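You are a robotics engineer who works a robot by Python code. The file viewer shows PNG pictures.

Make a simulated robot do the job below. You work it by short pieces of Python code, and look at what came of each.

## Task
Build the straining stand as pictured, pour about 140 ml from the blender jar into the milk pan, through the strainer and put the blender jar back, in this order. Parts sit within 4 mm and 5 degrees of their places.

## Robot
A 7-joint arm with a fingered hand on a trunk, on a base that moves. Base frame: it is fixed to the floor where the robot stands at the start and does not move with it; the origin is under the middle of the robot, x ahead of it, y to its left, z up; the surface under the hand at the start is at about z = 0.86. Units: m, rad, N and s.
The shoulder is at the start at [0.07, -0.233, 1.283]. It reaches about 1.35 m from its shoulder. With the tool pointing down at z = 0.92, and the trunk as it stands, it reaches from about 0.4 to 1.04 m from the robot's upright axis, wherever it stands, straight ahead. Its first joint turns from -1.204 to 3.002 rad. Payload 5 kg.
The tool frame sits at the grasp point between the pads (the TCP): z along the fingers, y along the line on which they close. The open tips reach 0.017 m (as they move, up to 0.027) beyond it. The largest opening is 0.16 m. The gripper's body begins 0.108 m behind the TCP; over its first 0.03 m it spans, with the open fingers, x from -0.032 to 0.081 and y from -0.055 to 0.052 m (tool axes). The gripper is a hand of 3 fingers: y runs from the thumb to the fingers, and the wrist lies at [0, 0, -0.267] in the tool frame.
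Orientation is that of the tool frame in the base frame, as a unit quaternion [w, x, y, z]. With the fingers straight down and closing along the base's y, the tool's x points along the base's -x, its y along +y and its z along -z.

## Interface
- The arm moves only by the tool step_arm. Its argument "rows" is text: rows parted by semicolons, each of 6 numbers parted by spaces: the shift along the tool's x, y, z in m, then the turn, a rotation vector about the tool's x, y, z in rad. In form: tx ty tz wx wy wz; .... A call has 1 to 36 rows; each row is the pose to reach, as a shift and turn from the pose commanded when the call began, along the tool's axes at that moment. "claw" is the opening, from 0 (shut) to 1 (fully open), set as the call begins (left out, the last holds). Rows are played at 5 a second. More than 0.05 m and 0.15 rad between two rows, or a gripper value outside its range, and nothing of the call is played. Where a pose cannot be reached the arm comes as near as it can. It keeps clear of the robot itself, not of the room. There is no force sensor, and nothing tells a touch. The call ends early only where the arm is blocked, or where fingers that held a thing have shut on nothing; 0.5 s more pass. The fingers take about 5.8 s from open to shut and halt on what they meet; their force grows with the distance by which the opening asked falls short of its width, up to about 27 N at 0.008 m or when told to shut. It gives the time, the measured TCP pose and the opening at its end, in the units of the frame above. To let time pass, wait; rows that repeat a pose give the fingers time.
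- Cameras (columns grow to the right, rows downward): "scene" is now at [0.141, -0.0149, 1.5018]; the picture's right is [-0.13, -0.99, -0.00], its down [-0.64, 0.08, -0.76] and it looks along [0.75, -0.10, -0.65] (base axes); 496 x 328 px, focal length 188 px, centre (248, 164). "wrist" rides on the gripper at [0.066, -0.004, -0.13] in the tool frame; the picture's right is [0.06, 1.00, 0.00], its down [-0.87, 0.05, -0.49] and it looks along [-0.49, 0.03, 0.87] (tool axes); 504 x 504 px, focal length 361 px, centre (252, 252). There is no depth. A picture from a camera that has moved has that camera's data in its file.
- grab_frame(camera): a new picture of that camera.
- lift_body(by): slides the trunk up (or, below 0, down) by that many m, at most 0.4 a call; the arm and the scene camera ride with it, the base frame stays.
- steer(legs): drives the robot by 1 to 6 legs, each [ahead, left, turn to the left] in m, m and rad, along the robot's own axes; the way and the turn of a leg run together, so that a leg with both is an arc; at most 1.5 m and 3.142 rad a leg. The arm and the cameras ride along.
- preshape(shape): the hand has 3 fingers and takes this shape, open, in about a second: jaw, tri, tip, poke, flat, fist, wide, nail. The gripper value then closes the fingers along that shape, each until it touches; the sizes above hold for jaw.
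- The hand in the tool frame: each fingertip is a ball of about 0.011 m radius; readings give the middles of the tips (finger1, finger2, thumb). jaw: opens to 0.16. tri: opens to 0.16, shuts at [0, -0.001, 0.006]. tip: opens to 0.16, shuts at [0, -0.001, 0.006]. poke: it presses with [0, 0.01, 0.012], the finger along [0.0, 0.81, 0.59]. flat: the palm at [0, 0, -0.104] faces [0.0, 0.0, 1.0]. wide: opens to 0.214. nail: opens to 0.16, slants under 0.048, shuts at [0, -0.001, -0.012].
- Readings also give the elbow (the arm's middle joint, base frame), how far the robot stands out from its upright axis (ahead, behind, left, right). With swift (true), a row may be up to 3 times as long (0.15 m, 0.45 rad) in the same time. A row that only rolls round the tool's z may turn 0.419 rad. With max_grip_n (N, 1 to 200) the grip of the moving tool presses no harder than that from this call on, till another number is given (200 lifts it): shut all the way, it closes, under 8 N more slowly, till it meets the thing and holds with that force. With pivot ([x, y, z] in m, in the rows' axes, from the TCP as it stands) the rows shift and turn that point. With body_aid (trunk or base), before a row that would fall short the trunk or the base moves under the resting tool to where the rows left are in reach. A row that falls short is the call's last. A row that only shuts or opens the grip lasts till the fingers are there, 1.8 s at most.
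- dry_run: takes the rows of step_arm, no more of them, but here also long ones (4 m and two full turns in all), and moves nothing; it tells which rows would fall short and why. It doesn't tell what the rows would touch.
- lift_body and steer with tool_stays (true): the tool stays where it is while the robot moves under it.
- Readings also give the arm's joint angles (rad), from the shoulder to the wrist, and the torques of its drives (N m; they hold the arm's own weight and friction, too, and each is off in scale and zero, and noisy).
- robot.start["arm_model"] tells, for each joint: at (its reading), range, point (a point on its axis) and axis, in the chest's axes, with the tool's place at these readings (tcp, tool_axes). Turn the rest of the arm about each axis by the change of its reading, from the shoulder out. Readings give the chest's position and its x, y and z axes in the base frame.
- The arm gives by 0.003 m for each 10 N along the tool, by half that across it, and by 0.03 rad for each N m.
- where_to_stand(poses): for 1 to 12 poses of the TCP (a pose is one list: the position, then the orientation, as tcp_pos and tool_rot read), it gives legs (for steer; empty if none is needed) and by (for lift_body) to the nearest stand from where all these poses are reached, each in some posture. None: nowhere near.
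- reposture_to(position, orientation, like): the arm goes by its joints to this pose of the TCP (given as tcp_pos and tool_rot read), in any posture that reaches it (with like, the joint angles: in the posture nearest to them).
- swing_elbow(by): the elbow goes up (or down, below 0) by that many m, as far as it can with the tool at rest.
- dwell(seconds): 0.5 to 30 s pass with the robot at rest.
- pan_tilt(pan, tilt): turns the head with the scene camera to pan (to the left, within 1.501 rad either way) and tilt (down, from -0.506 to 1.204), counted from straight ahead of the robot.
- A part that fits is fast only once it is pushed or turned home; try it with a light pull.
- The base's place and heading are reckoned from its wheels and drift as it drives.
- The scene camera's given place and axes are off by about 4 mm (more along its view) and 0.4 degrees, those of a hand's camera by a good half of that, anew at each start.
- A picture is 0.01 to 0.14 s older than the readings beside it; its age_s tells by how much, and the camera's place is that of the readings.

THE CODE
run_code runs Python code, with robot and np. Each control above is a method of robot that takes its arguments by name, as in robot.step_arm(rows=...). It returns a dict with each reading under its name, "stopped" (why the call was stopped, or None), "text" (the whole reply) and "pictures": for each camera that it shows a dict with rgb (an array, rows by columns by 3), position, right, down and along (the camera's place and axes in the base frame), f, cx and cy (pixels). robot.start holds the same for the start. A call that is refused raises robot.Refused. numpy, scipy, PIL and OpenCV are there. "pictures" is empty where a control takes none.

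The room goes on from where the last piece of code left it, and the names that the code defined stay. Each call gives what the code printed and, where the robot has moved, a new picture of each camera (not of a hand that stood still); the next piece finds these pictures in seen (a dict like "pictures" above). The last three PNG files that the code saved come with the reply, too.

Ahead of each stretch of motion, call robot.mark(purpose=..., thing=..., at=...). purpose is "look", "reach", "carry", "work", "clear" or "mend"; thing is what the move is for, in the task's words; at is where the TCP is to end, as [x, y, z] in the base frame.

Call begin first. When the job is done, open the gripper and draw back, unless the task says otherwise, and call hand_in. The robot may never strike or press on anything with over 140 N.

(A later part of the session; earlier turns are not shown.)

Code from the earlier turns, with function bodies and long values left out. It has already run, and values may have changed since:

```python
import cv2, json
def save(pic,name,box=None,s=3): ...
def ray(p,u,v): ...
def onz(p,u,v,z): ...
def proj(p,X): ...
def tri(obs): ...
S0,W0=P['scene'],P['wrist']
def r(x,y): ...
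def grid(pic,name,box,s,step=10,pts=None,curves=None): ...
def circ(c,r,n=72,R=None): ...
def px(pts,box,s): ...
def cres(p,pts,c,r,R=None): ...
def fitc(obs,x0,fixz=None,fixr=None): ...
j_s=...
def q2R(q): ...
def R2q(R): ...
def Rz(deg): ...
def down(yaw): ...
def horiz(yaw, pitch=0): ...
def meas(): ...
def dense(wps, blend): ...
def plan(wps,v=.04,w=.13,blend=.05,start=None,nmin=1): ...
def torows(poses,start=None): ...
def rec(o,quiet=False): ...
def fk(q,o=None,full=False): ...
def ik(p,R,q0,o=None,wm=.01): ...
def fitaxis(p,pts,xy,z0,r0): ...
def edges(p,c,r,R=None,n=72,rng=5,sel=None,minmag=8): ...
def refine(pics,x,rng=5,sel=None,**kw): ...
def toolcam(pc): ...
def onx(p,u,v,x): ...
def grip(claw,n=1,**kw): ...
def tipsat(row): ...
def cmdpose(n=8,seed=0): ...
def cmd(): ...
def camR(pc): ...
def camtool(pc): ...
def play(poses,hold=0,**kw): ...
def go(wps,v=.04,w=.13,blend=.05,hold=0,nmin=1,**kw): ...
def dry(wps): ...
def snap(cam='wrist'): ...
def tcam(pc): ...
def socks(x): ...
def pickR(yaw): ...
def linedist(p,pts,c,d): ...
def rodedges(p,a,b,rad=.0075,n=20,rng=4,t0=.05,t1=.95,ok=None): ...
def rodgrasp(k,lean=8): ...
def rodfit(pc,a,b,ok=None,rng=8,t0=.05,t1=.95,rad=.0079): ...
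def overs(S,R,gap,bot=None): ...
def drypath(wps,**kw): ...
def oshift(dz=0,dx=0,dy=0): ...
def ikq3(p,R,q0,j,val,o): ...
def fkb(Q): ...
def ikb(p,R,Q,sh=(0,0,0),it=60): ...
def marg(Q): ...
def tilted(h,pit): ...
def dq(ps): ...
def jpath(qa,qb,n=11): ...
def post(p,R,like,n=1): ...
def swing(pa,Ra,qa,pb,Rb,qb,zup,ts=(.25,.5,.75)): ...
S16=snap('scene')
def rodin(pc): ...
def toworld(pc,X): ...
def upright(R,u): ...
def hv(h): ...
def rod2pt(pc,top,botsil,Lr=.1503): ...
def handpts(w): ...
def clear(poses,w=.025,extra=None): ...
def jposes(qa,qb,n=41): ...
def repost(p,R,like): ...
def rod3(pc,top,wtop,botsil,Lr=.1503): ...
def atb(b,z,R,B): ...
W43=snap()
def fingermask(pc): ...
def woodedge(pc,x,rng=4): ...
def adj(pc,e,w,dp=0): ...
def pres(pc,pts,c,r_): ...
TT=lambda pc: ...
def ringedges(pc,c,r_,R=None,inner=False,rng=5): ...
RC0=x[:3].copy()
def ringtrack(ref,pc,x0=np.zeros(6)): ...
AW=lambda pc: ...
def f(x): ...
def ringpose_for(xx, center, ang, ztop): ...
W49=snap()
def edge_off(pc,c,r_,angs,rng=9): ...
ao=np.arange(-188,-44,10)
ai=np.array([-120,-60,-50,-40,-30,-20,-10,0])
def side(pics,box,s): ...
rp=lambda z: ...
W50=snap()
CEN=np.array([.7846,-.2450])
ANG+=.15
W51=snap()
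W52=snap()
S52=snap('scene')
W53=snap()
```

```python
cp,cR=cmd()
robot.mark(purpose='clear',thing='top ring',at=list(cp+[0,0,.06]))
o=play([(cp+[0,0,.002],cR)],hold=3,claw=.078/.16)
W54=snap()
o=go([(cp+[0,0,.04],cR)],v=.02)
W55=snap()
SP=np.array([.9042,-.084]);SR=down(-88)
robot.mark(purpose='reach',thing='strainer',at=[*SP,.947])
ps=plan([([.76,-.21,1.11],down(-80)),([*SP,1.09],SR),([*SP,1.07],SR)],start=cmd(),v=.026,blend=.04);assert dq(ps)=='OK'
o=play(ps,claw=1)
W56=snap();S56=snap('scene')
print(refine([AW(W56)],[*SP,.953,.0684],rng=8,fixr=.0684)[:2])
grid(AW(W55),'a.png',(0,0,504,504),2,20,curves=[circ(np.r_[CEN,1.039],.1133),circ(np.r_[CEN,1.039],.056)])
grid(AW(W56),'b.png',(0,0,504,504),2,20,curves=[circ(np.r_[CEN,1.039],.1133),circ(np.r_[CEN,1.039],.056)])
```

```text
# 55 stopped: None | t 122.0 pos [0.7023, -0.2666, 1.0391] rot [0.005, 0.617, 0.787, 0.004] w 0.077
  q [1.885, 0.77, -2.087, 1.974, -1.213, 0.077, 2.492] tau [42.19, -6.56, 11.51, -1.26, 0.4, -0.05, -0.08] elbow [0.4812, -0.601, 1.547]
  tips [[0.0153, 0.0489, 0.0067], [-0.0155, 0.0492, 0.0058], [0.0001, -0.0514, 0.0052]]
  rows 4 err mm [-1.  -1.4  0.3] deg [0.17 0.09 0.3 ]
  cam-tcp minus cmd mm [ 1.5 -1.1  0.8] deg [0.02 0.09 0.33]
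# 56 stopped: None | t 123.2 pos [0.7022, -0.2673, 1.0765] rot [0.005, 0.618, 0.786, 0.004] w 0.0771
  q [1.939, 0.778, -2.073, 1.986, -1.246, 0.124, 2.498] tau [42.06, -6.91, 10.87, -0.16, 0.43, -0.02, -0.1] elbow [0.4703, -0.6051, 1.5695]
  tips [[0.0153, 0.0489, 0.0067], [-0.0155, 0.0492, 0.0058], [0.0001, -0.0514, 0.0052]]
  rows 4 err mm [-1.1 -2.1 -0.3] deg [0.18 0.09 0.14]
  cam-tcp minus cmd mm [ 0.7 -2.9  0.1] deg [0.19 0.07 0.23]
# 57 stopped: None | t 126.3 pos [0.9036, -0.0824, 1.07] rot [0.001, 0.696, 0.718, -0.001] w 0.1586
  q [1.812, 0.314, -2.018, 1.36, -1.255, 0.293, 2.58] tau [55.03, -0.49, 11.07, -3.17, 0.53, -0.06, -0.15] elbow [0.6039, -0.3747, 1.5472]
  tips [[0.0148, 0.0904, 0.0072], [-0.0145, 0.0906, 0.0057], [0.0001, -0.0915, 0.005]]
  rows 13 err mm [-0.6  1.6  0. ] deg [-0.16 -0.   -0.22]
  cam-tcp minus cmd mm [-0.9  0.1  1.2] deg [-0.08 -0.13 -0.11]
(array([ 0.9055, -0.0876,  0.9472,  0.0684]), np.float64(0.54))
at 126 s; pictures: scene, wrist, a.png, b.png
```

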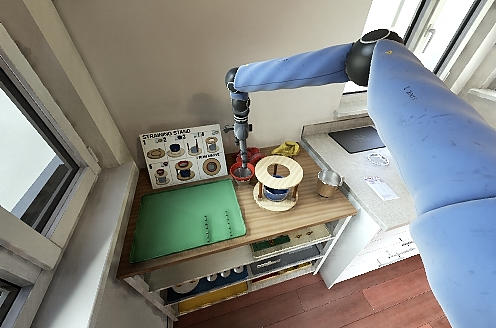

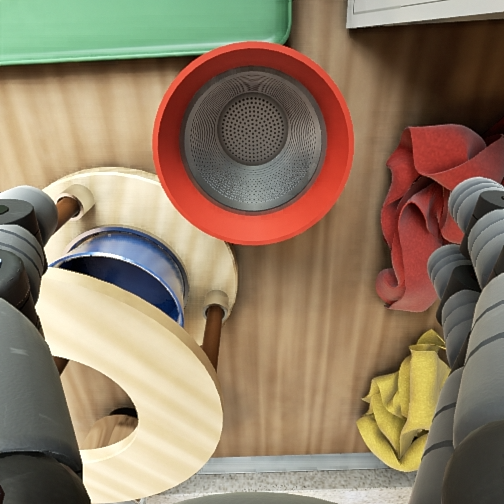

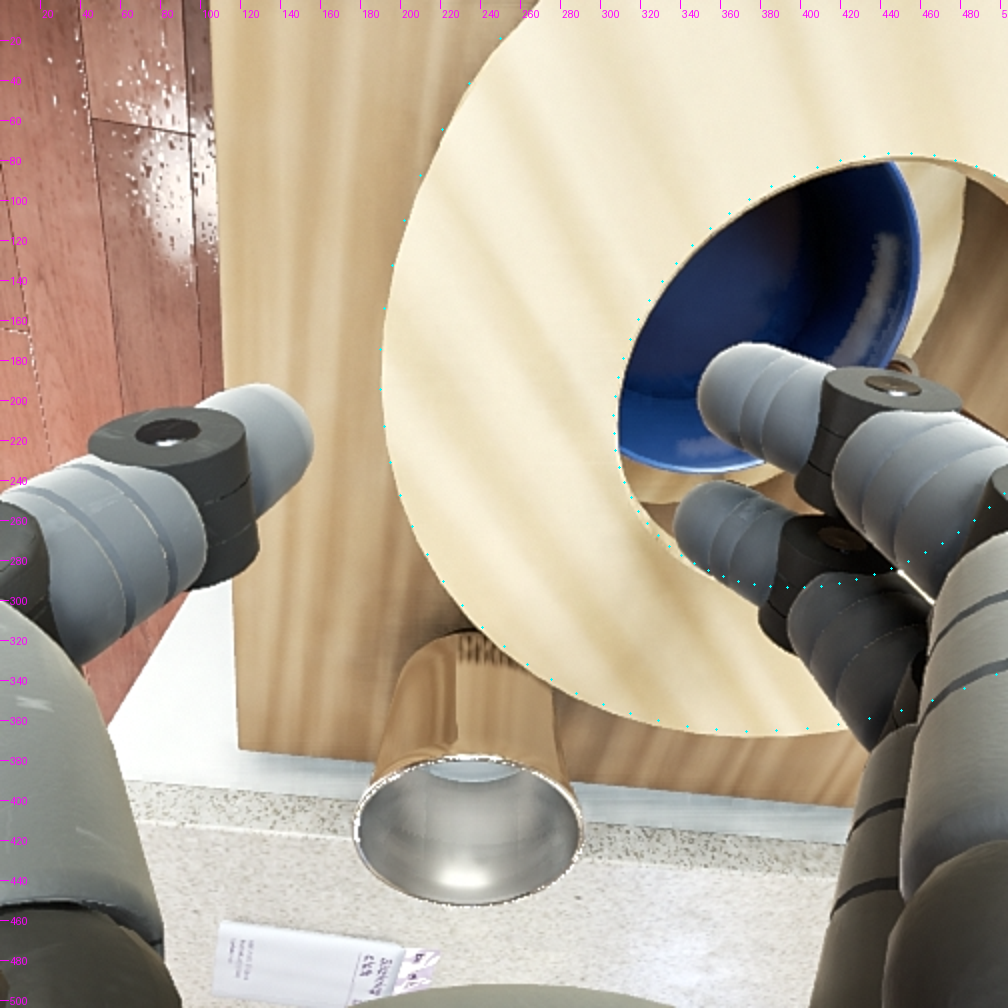

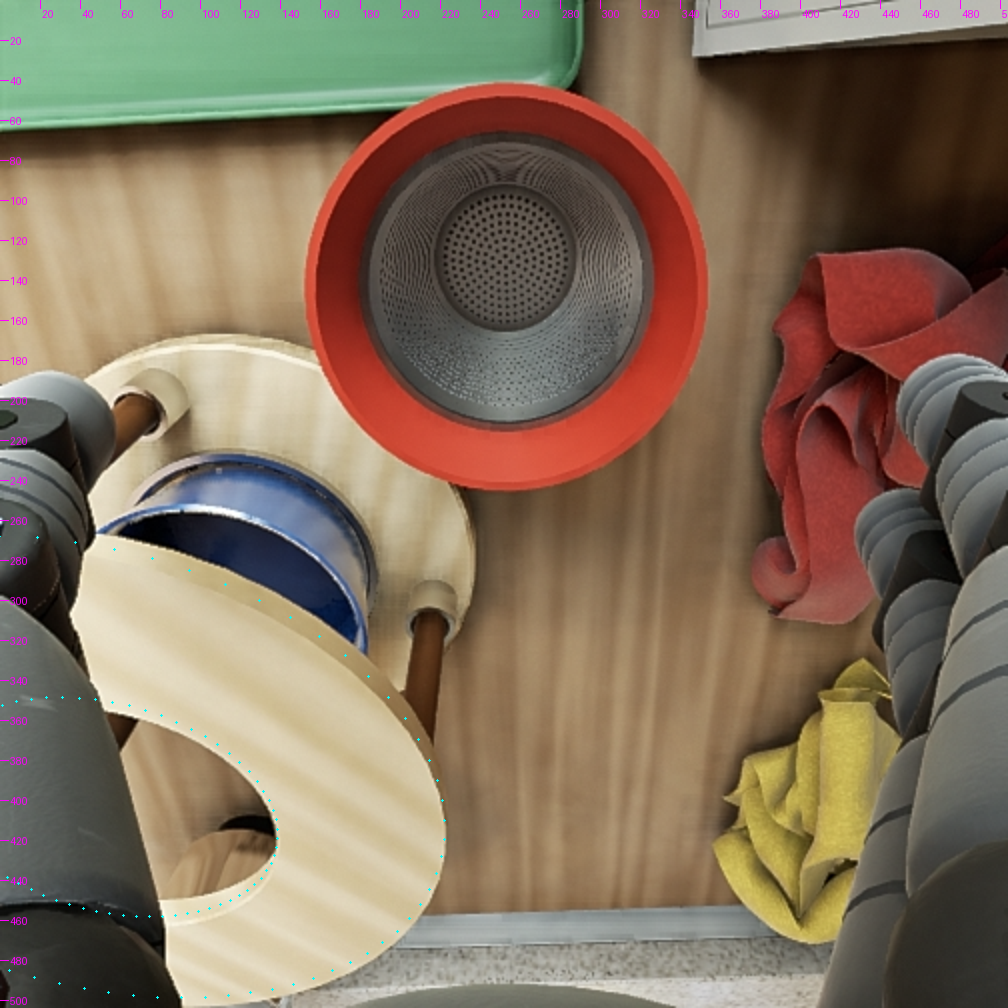

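```python
def redrim(pc):
    a=pc['rgb'].astype(int);m=((a[...,0]>a[...,1]*1.7)&(a[...,0]>70)).astype(np.uint8)
    cs,_=cv2.findContours(m,cv2.RETR_EXTERNAL,cv2.CHAIN_APPROX_NONE);c=max(cs,key=cv2.contourArea)[::8,0]+.5
    ce=c.mean(0);return c+.5*(c-ce)/np.linalg.norm(c-ce,axis=1)[:,None]
x,e=fitc([(AW(W56),redrim(W56))],[*SP,.953,.0684],fixr=.0684);print(x,e)
assert e<1 and np.linalg.norm(x[:2]-SP)<.005
SP=x[:2];gz=x[2]-.0075
ps=plan([([*SP,1.03],SR),([*SP,gz],SR)],start=cmd(),v=.028);assert dq(ps)=='OK'
o=play(ps)
o=grip(0,max_grip_n=12)
W57=snap();print(refine([TT(W57)],[.001,-.001,-.007,.0684],rng=6,fixr=.0684)[:2])
```

```text
[ 0.9046 -0.0839  0.954   0.0684] 0.6
# 58 stopped: None | t 128.1 pos [0.9053, -0.0844, 0.9464] rot [0.001, 0.695, 0.719, 0.0] w 0.1586
  q [1.676, 0.29, -2.065, 1.295, -1.148, 0.211, 2.566] tau [55.97, 0.12, 10.85, -2.17, 0.43, -0.09, -0.11] elbow [0.6168, -0.3616, 1.4711]
  tips [[0.0148, 0.0904, 0.0072], [-0.0145, 0.0906, 0.0057], [0.0003, -0.0916, 0.0053]]
  rows 7 err mm [ 0.7 -0.5 -0.1] deg [-0.08 -0.08 -0.06]
# 59 stopped: None | t 130.6 pos [0.9058, -0.0843, 0.9457] rot [0.0, 0.695, 0.719, -0.001] w 0.1234
  q [1.676, 0.291, -2.065, 1.295, -1.148, 0.211, 2.566] tau [57.88, 0.36, 11.12, -1.52, 0.32, -0.2, -0.01] elbow [0.6164, -0.3626, 1.4723]
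  tips [[0.0149, 0.0703, 0.007], [-0.015, 0.0702, 0.0069], [0.0003, -0.0764, 0.0055]]
  cam-tcp minus cmd mm [ 1.2 -1.1 -0.5] deg [-0.1  -0.16 -0.21]
(array([ 0.0017, -0.0001, -0.007 ,  0.0684]), np.float64(0.24))
at 131 s; pictures: scene, wrist
```

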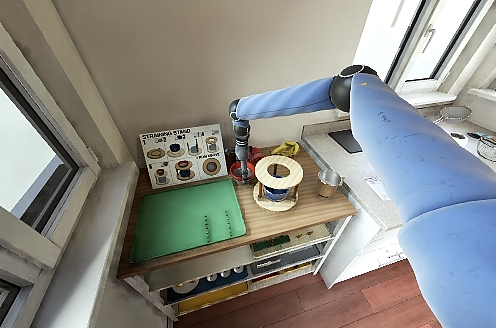

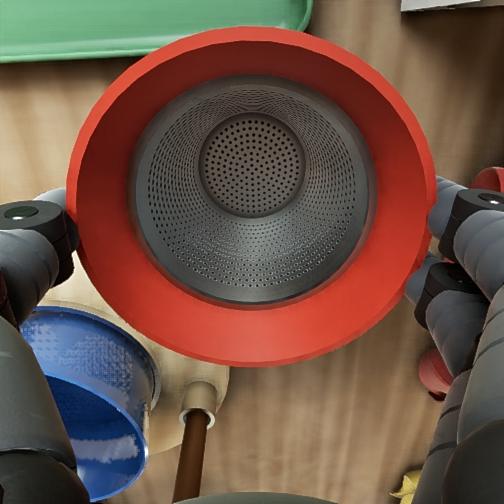

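```python
SH=np.array([.0017,-.0001,-.007])
def sp(c,ztop): return np.r_[c[:2],ztop]-SR.apply(SH),SR
CEN=np.array([.7848,-.2455])
robot.mark(purpose='carry',thing='strainer',at=list(sp(CEN,1.0695)[0]))
ps=plan([([*SP,1.162],SR),sp(CEN,1.165),sp(CEN,1.13)],start=cmd(),v=.036,blend=.035);assert dq(ps)=='OK'
o=play(ps)
W58=snap();S58=snap('scene');print(refine([TT(W58)],[.001,-.001,-.007,.0684],rng=4,fixr=.0684)[:2],refine([AW(W58)],[*CEN,1.13,.0684],rng=5,fixr=.0684)[:2])
grid(AW(W58),'a.png',(0,0,504,504),2.5,20,curves=[circ(np.r_[CEN,1.039],.1133)])
```

```text
# 60 stopped: None | t 134.4 pos [0.7839, -0.2453, 1.1235] rot [-0.001, 0.695, 0.719, 0.0] w 0.1228
  q [1.995, 0.653, -2.107, 1.778, -1.243, 0.269, 2.618] tau [47.48, -6.56, 11.36, -2.32, 0.24, -0.09, -0.07] elbow [0.5014, -0.5498, 1.6081]
  tips [[0.0149, 0.0703, 0.007], [-0.015, 0.0702, 0.0069], [0.0003, -0.0764, 0.0055]]
  rows 14 err mm [-1.1  1.9  0.5] deg [ 0.08  0.08 -0.06]
  cam-tcp minus cmd mm [-0.4  0.7 -0.2] deg [ 0.14 -0.01 -0.19]
(array([ 0.0017, -0.0001, -0.0069,  0.0684]), np.float64(0.23)) (array([ 0.7844, -0.2448,  1.1297,  0.0684]), np.float64(0.25))
at 134 s; pictures: scene, wrist, a.png
```

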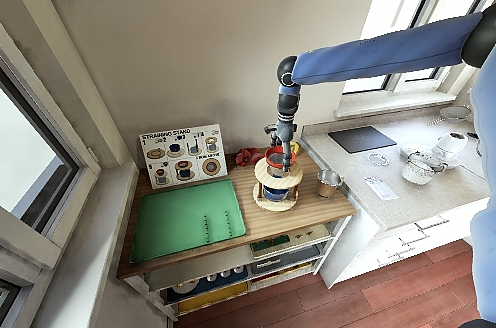

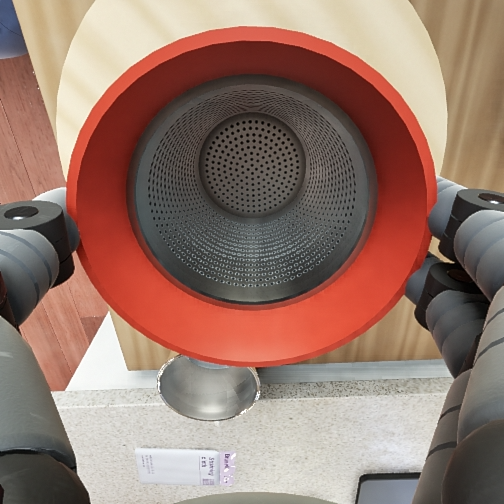

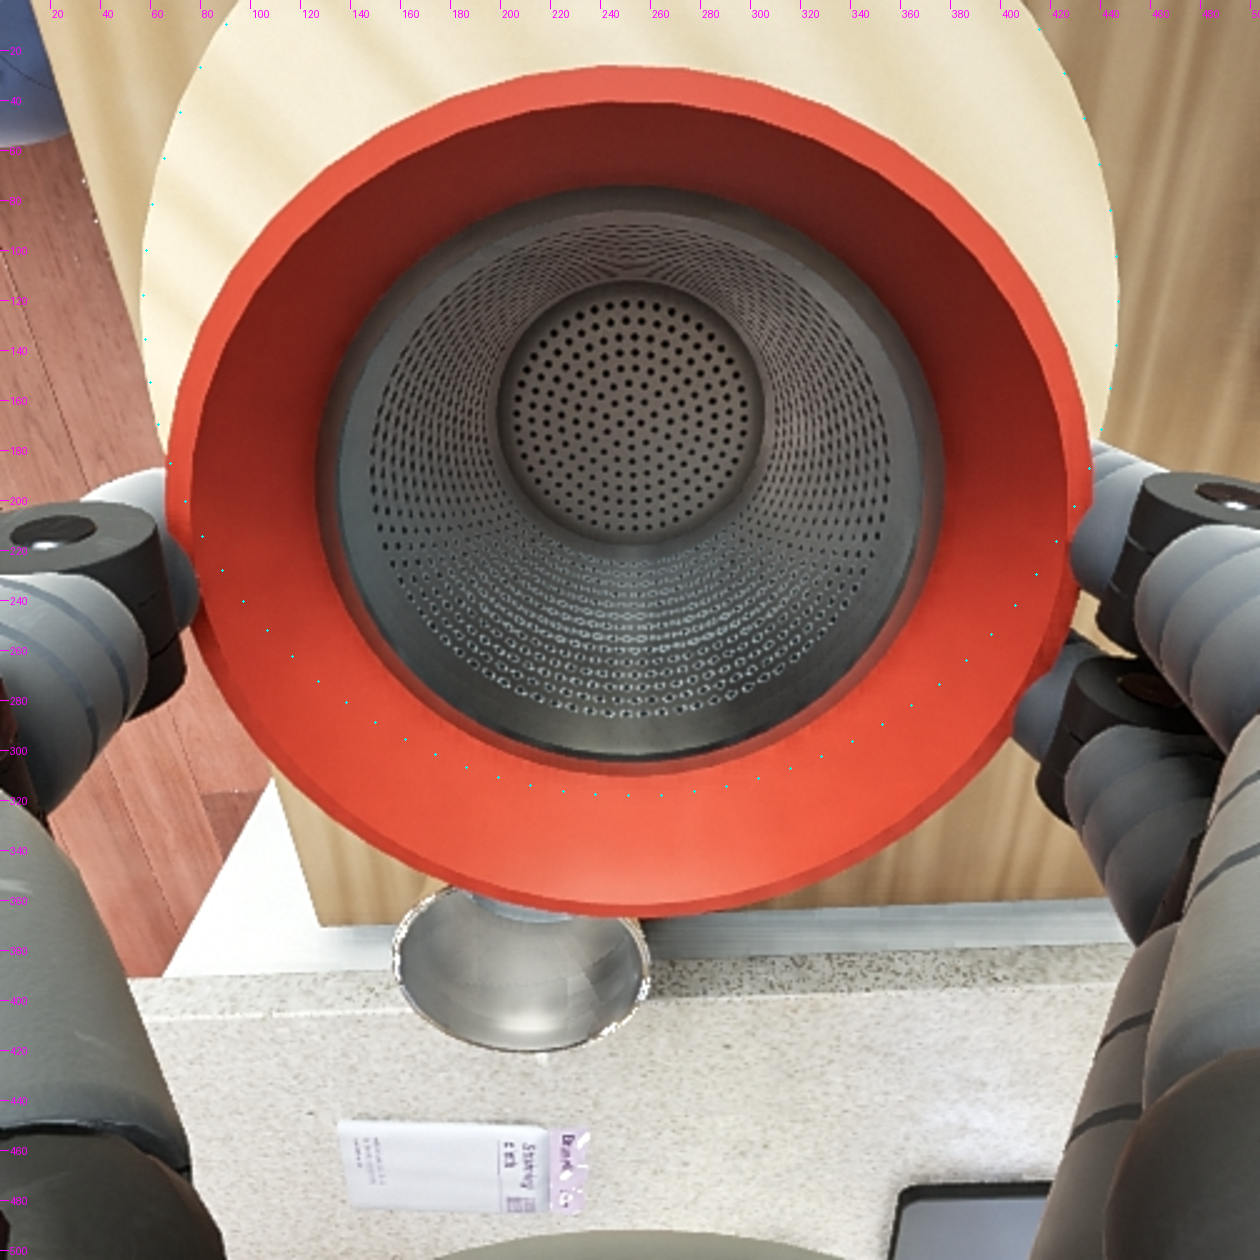

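```python
o=go([sp(CEN,1.0685)],v=.014)
W59=snap();print(refine([TT(W59)],[.001,-.001,-.007,.0684],rng=4,fixr=.0684)[:2],refine([AW(W59)],[*CEN,1.069,.0684],rng=5,fixr=.0684)[:2])
grid(AW(W43),'a.png',(65,45,225,160),8,10,curves=[circ([*SP,.954],.0684),circ([*SP,.924],.0625)])
grid(W55,'b.png',(165,305,305,465),7,10)
grid(W58,'c.png',(145,340,275,435),9,10)
```

```text
# 61 stopped: None | t 137.0 pos [0.7851, -0.2462, 1.0621] rot [-0.001, 0.695, 0.719, 0.0] w 0.1228
  q [1.922, 0.646, -2.129, 1.766, -1.185, 0.204, 2.62] tau [47.9, -5.48, 11.32, -2.66, 0.42, -0.1, 0.07] elbow [0.516, -0.5444, 1.5731]
  tips [[0.0149, 0.0703, 0.007], [-0.015, 0.0702, 0.0069], [0.0003, -0.0764, 0.0055]]
  rows 7 err mm [0.1 1.  0.6] deg [ 0.08  0.08 -0.06]
  cam-tcp minus cmd mm [ 0.4 -0.3  0.8] deg [ 0.05  0.06 -0.13]
(array([ 0.0017, -0.0001, -0.0069,  0.0684]), np.float64(0.21)) (array([ 0.7852, -0.2458,  1.0693,  0.0684]), np.float64(0.22))
at 137 s; pictures: scene, wrist, a.png, b.png, c.png
```

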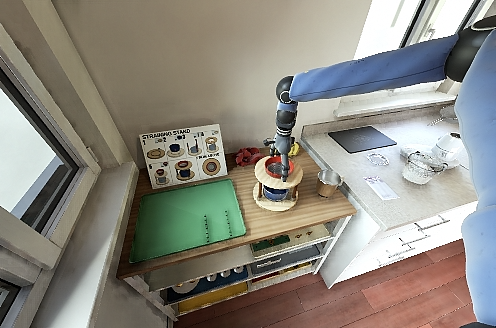

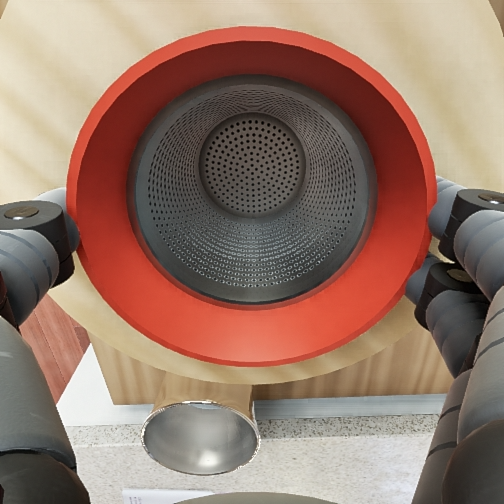

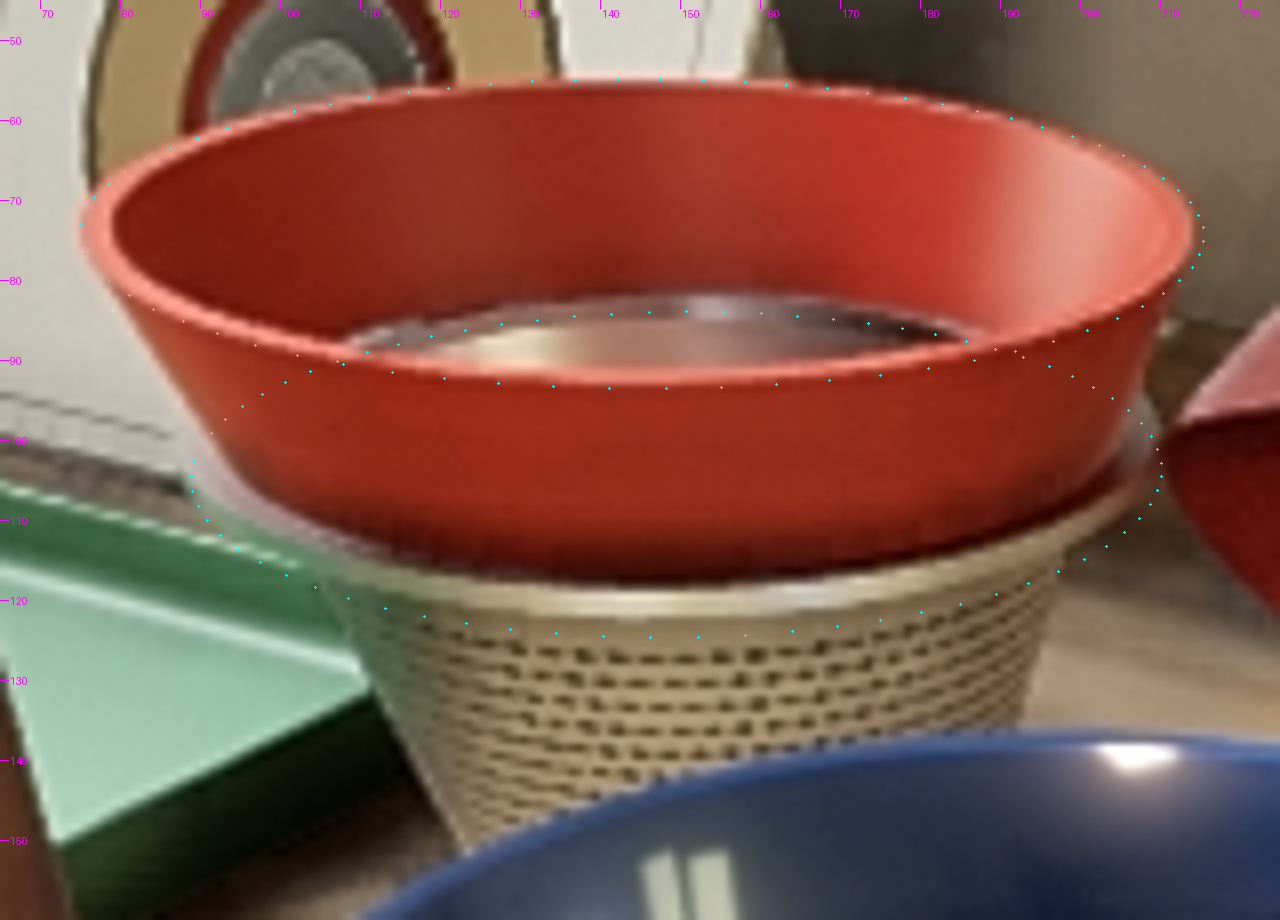

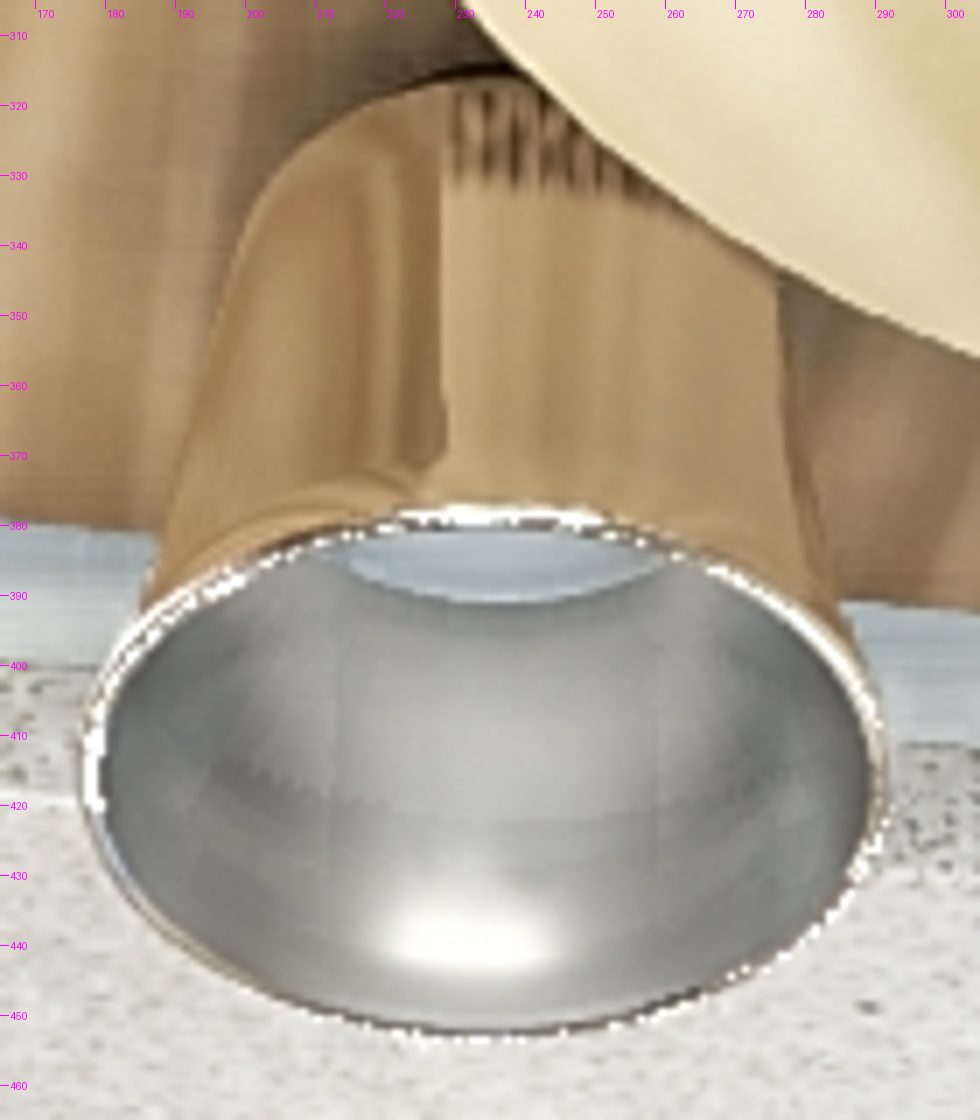

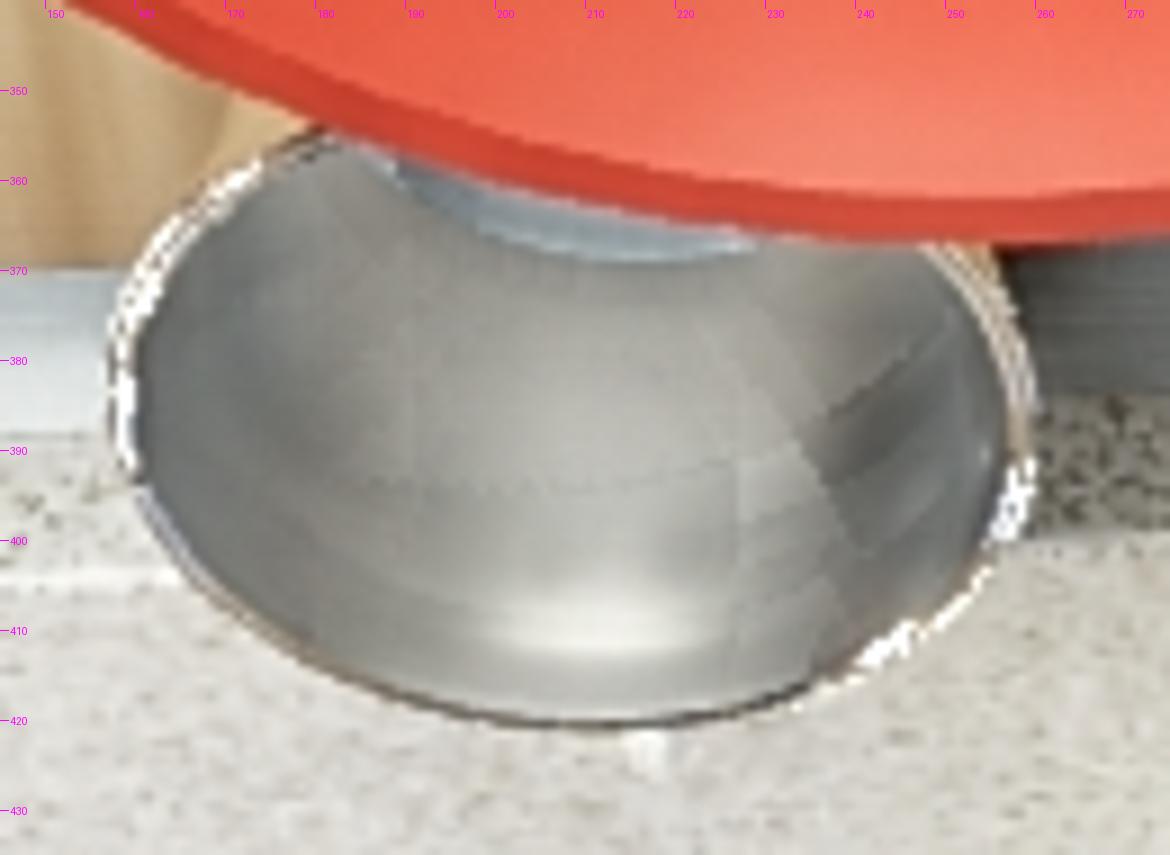

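```python
o=play([sp(CEN,1.066)])
robot.mark(purpose='clear',thing='strainer',at=list(sp(CEN,1.12)[0]))
o=play([cmd()],hold=4,claw=1)
W60=snap();S60=snap('scene')
print('strainer',fitc([(AW(W60),redrim(W60))],[*CEN,1.067,.0684],fixr=.0684))
j55=px([(75,765),(100,665),(190,580),(330,523),(490,502),(650,522),(790,590),(870,685),(890,780),(855,890),(760,975),(630,1025),(490,1040),(340,1018),(200,955),(110,865)],(165,305),7)
j58=px([(107,400),(130,280),(220,182),(320,128),(1000,290),(1040,420),(1010,545),(920,640),(780,705),(600,731),(420,708),(260,640),(150,530)],(145,340),9)
j49=px([(115,850),(150,755),(240,675),(380,623),(540,604),(700,630),(830,695),(912,780),(936,870),(895,965),(800,1040),(670,1088),(530,1100),(370,1078),(230,1018),(145,940)],(175,350),8)
JR,e=fitc([(AW(W55),j55),(AW(W58),j58),(AW(W49),j49)],[.765,-.51,.985,.057]);print('jar rim',JR,e)
print('with scene',fitc([(AW(W55),j55),(AW(W58),j58),(AW(W49),j49),(S0,j_s)],JR))
def onaxis(pc,uv,c):
    o_,d=ray(pc,*uv);t=((c[:2]-o_[:2])@d[:2])/(d[:2]@d[:2]);X=o_+t*d;return np.round([X[2],np.linalg.norm(X[:2]-c[:2])],4)
print('sil L',[onaxis(AW(W55),q,JR) for q in px([(140,605),(163,545),(185,450),(210,350),(235,255),(265,185)],(165,305),7)])
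print('sil R',[onaxis(AW(W55),q,JR) for q in px([(845,620),(822,540),(797,450),(783,350),(778,280)],(165,305),7)])
l55=px([(338,555),(380,582),(440,599),(500,604),(560,598),(620,580),(668,552)],(165,305),7)
l58=px([(395,178),(470,225),(560,254),(650,263),(740,257)],(145,340),9)
print('liquid',fitaxis(AW(W55),l55,JR[:2],.92,.048),fitaxis(AW(W58),l58,JR[:2],.92,.048))
print('handle',tri([(AW(W58),217.3,424),(S16,343,178),(S0,353.7,154)]))
grid(W60,'a.png',(125,360,285,495),7,10)
grid(S60,'b.png',(290,150,380,220),12,10,curves=[circ(JR[:3],JR[3],36)])
```

```text
# 62 stopped: None | t 137.6 pos [0.7857, -0.2464, 1.0596] rot [-0.002, 0.695, 0.719, -0.001] w 0.1227
  q [1.92, 0.646, -2.129, 1.763, -1.185, 0.204, 2.618] tau [44.1, -5.25, 10.24, -2.65, 0.33, 0.06, -0.21] elbow [0.5194, -0.5477, 1.575]
  tips [[0.0149, 0.0703, 0.007], [-0.015, 0.0702, 0.0069], [0.0003, -0.0764, 0.0055]]
  rows 1 err mm [0.7 0.8 0.6] deg [ 0.08  0.24 -0.06]
# 63 stopped: None | t 139.8 pos [0.7855, -0.246, 1.0588] rot [-0.001, 0.695, 0.719, 0.0] w 0.1598
  q [1.918, 0.646, -2.129, 1.766, -1.183, 0.201, 2.62] tau [45.65, -6.0, 11.82, -2.71, 0.53, -0.05, -0.02] elbow [0.5172, -0.5449, 1.5752]
  tips [[0.0153, 0.0896, 0.0082], [-0.0149, 0.091, 0.0059], [0.0006, -0.0917, 0.005]]
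  rows 5 err mm [ 0.5  1.2 -0.2] deg [ 0.08  0.08 -0.06]
  cam-tcp minus cmd mm [1.9 0.2 0.3] deg [ 0.14  0.03 -0.09]
strainer (array([ 0.7874, -0.2454,  1.0678,  0.0684]), np.float64(0.48))
jar rim [ 0.7616 -0.5058  0.9825  0.0562] 0.53
with scene (array([ 0.7617, -0.5063,  0.9822,  0.0562]), np.float64(0.57))
sil L [array([0.9604, 0.0509]), array([0.9493, 0.0492]), array([0.9312, 0.0484]), array([0.9101, 0.0472]), array([0.8882, 0.0457]), array([0.8699, 0.0425])]
sil R [array([0.9606, 0.0513]), array([0.9458, 0.0492]), array([0.9279, 0.0469]), array([0.9068, 0.0462]), array([0.891 , 0.0465])]
liquid (array([0.9227, 0.0359]), np.float64(0.12818912552018363)) (array([0.9158, 0.043 ]), np.float64(0.3375407704257902))
handle (array([ 0.7727, -0.5944,  0.9612]), [array([-0.42, -0.49]), array([ 0.22, -0.53]), array([-0.2 ,  0.44])])
at 140 s; pictures: scene, wrist, a.png, b.png
```

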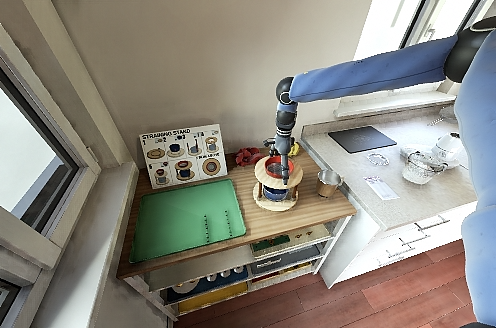

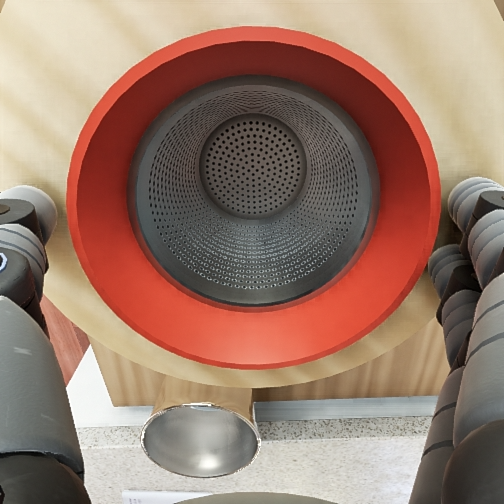

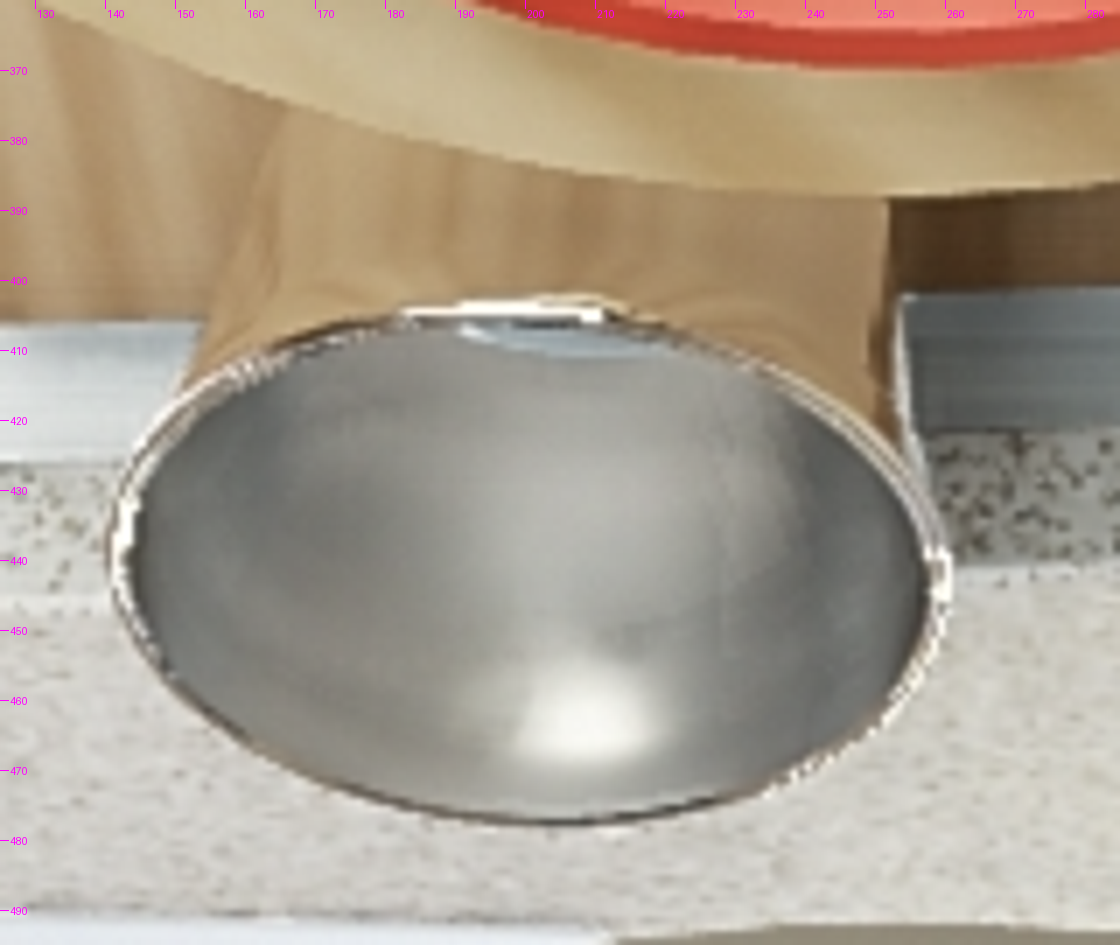

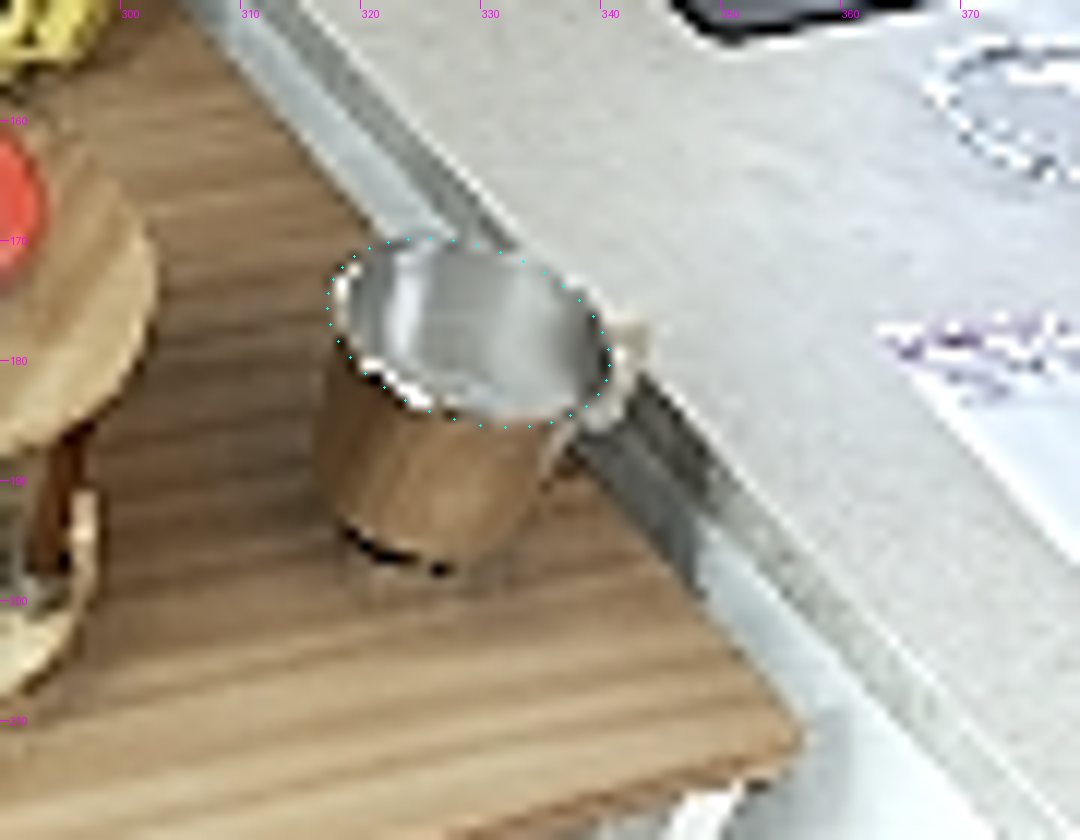

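```python
qn=np.array(o['joint angles']);cp,cR=cmd()
GZ=.924
def jargrasp(h,ph):
    R=horiz(h,ph);return np.r_[JR[:2],GZ]-R.apply([0,0,.0055]),R
def pourpose(h,ph,th,lipz,short=.025,h2=None):
    g,R=jargrasp(h,ph);lip=R.inv().apply(np.r_[JR[:2],JR[2]]+.0555*hv(h)-g);h2=h if h2 is None else h2
    R2=horiz(h2,ph+th);return np.r_[CEN,lipz]-short*hv(h2)-R2.apply(lip),R2
for h in (85,95):
  for ph in (20,28):
    g,R=jargrasp(h,ph);print('h',h,'ph',ph)
    for like in ([1.6,.8,-2.4,1.4,0,.8,2.8],[1.2,.9,-1.8,1.4,-.4,.8,2.8]):
        Q,P_=ikb(g,R,np.array([like]),it=100);print('   grasp',np.round(Q,2),np.round(P_[:,3],2))
    for h2 in (h,70):
      for th in (45,75):
        Q,P_=ikb(*pourpose(h,ph,th,1.1,h2=h2),np.array([qn]),it=100);print('   pour',h2,th,np.round(Q,2))
    t=robot.dry_run(rows=torows([(cp+[0,0,.05],cR),(g+[0,0,.14],horiz(h,60)),(g+[0,0,.06],R),(g,R),(g+[0,0,.15],R),pourpose(h,ph,45,1.125),pourpose(h,ph,77,1.095)],cmd()))['text'];print(t.split('\n')[0])
```

```text
h 85 ph 20
   grasp [[ 1.39  1.1  -2.25  1.18  0.31  1.26  2.71]] [[ 0.35 -0.72  1.36]]
   grasp [[ 1.28  1.13 -1.94  1.18 -0.28  1.26  2.27]] [[ 0.33 -0.73  1.34]]
   pour 85 45 [[ 1.92  1.03 -2.07  1.75 -1.01  0.43  2.45]]
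   pour 85 75 [[ 2.06  0.73 -2.16  1.78 -1.33  0.25  2.63]]
   pour 70 45 [[ 1.92  1.12 -2.04  1.91 -0.97  0.27  2.76]]
   pour 70 75 [[ 2.05  0.76 -2.13  1.83 -1.36  0.25  2.91]]
every row is in reach
h 85 ph 28
   grasp [[ 1.6   1.09 -2.46  1.27  0.16  1.15  2.59]] [[ 0.36 -0.72  1.41]]
   grasp [[ 1.41  1.14 -2.04  1.25 -0.42  1.13  2.18]] [[ 0.33 -0.73  1.37]]
   pour 85 45 [[ 1.96  0.96 -2.1   1.77 -1.09  0.36  2.49]]
   pour 85 75 [[ 2.06  0.65 -2.19  1.77 -1.4   0.22  2.67]]
   pour 70 45 [[ 1.96  1.03 -2.06  1.9  -1.08  0.24  2.8 ]]
   pour 70 75 [[ 2.04  0.66 -2.16  1.79 -1.45  0.26  2.93]]
every row is in reach
h 95 ph 20
   grasp [[ 1.39  1.02 -2.26  1.06  0.24  1.45  2.61]] [[ 0.38 -0.7   1.35]]
   grasp [[ 1.38  1.01 -2.13  1.04 -0.37  1.45  2.11]] [[ 0.39 -0.7   1.35]]
   pour 95 45 [[ 1.92  0.95 -2.1   1.65 -1.04  0.54  2.25]]
   pour 95 75 [[ 2.06  0.72 -2.18  1.75 -1.31  0.25  2.44]]
   pour 70 45 [[ 1.92  1.12 -2.04  1.91 -0.97  0.27  2.76]]
   pour 70 75 [[ 2.05  0.76 -2.13  1.83 -1.36  0.25  2.91]]
every row is in reach
h 95 ph 28
   grasp [[ 1.58  1.   -2.48  1.16  0.14  1.31  2.51]] [[ 0.4 -0.7  1.4]]
   grasp [[ 1.5   1.02 -2.22  1.13 -0.48  1.3   2.03]] [[ 0.39 -0.7   1.39]]
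   pour 95 45 [[ 1.96  0.9  -2.13  1.68 -1.1   0.44  2.29]]
   pour 95 75 [[ 2.07  0.64 -2.21  1.76 -1.37  0.19  2.49]]
   pour 70 45 [[ 1.96  1.03 -2.06  1.9  -1.08  0.24  2.8 ]]
   pour 70 75 [[ 2.04  0.66 -2.16  1.79 -1.45  0.26  2.93]]
every row is in reach
at 140 s; pictures: scene, wrist
```

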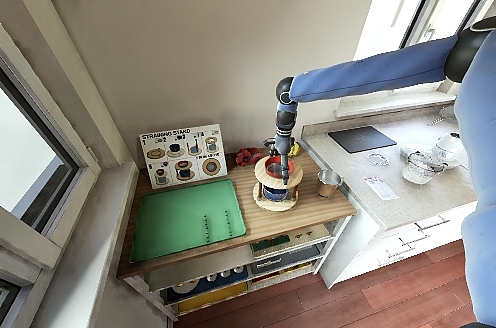

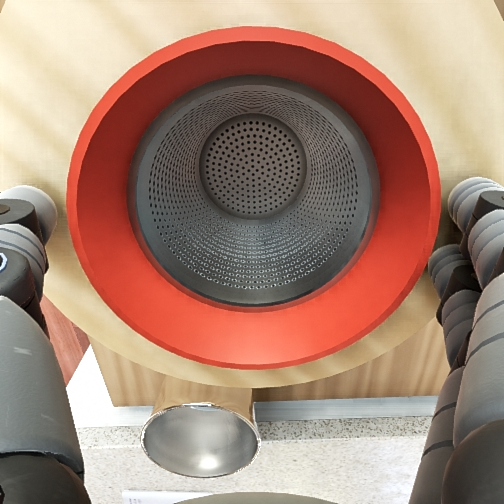

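```python
HJ,PJ=92,25
g,RJ=jargrasp(HJ,PJ)
robot.mark(purpose='reach',thing='blender jar',at=list(g))
ps=plan([(cp+[0,0,.055],cR),([.768,-.43,1.10],horiz(HJ,70)),([JR[0],JR[1]+.002,1.035],horiz(HJ,58))],start=cmd(),blend=.03,v=.038);assert dq(ps)=='OK'
o=play(ps)
W61=snap();S61=snap('scene')
grid(AW(W61),'a.png',(120,110,390,440),4,20,curves=[circ(JR[:3],JR[3],36)])
grid(S61,'b.png',(235,140,325,220),12,10)
```

```text
# 64 stopped: None | t 142.5 pos [0.7611, -0.5058, 1.0344] rot [-0.198, 0.669, 0.69, 0.194] w 0.1598
  q [1.82, 1.122, -2.115, 1.491, -1.042, 0.648, 1.983] tau [36.82, -9.62, 11.69, -1.26, 1.22, 0.67, -0.17] elbow [0.3395, -0.7223, 1.4811]
  tips [[0.0153, 0.0896, 0.0082], [-0.0149, 0.091, 0.0059], [0.0006, -0.0917, 0.005]]
  rows 11 err mm [-0.5 -2.  -0.6] deg [ 0.18 -0.15 -0.28]
  cam-tcp minus cmd mm [ 0.7 -1.6 -0.9] deg [ 0.06 -0.26 -0.23]
at 142 s; pictures: scene, wrist, a.png, b.png
```

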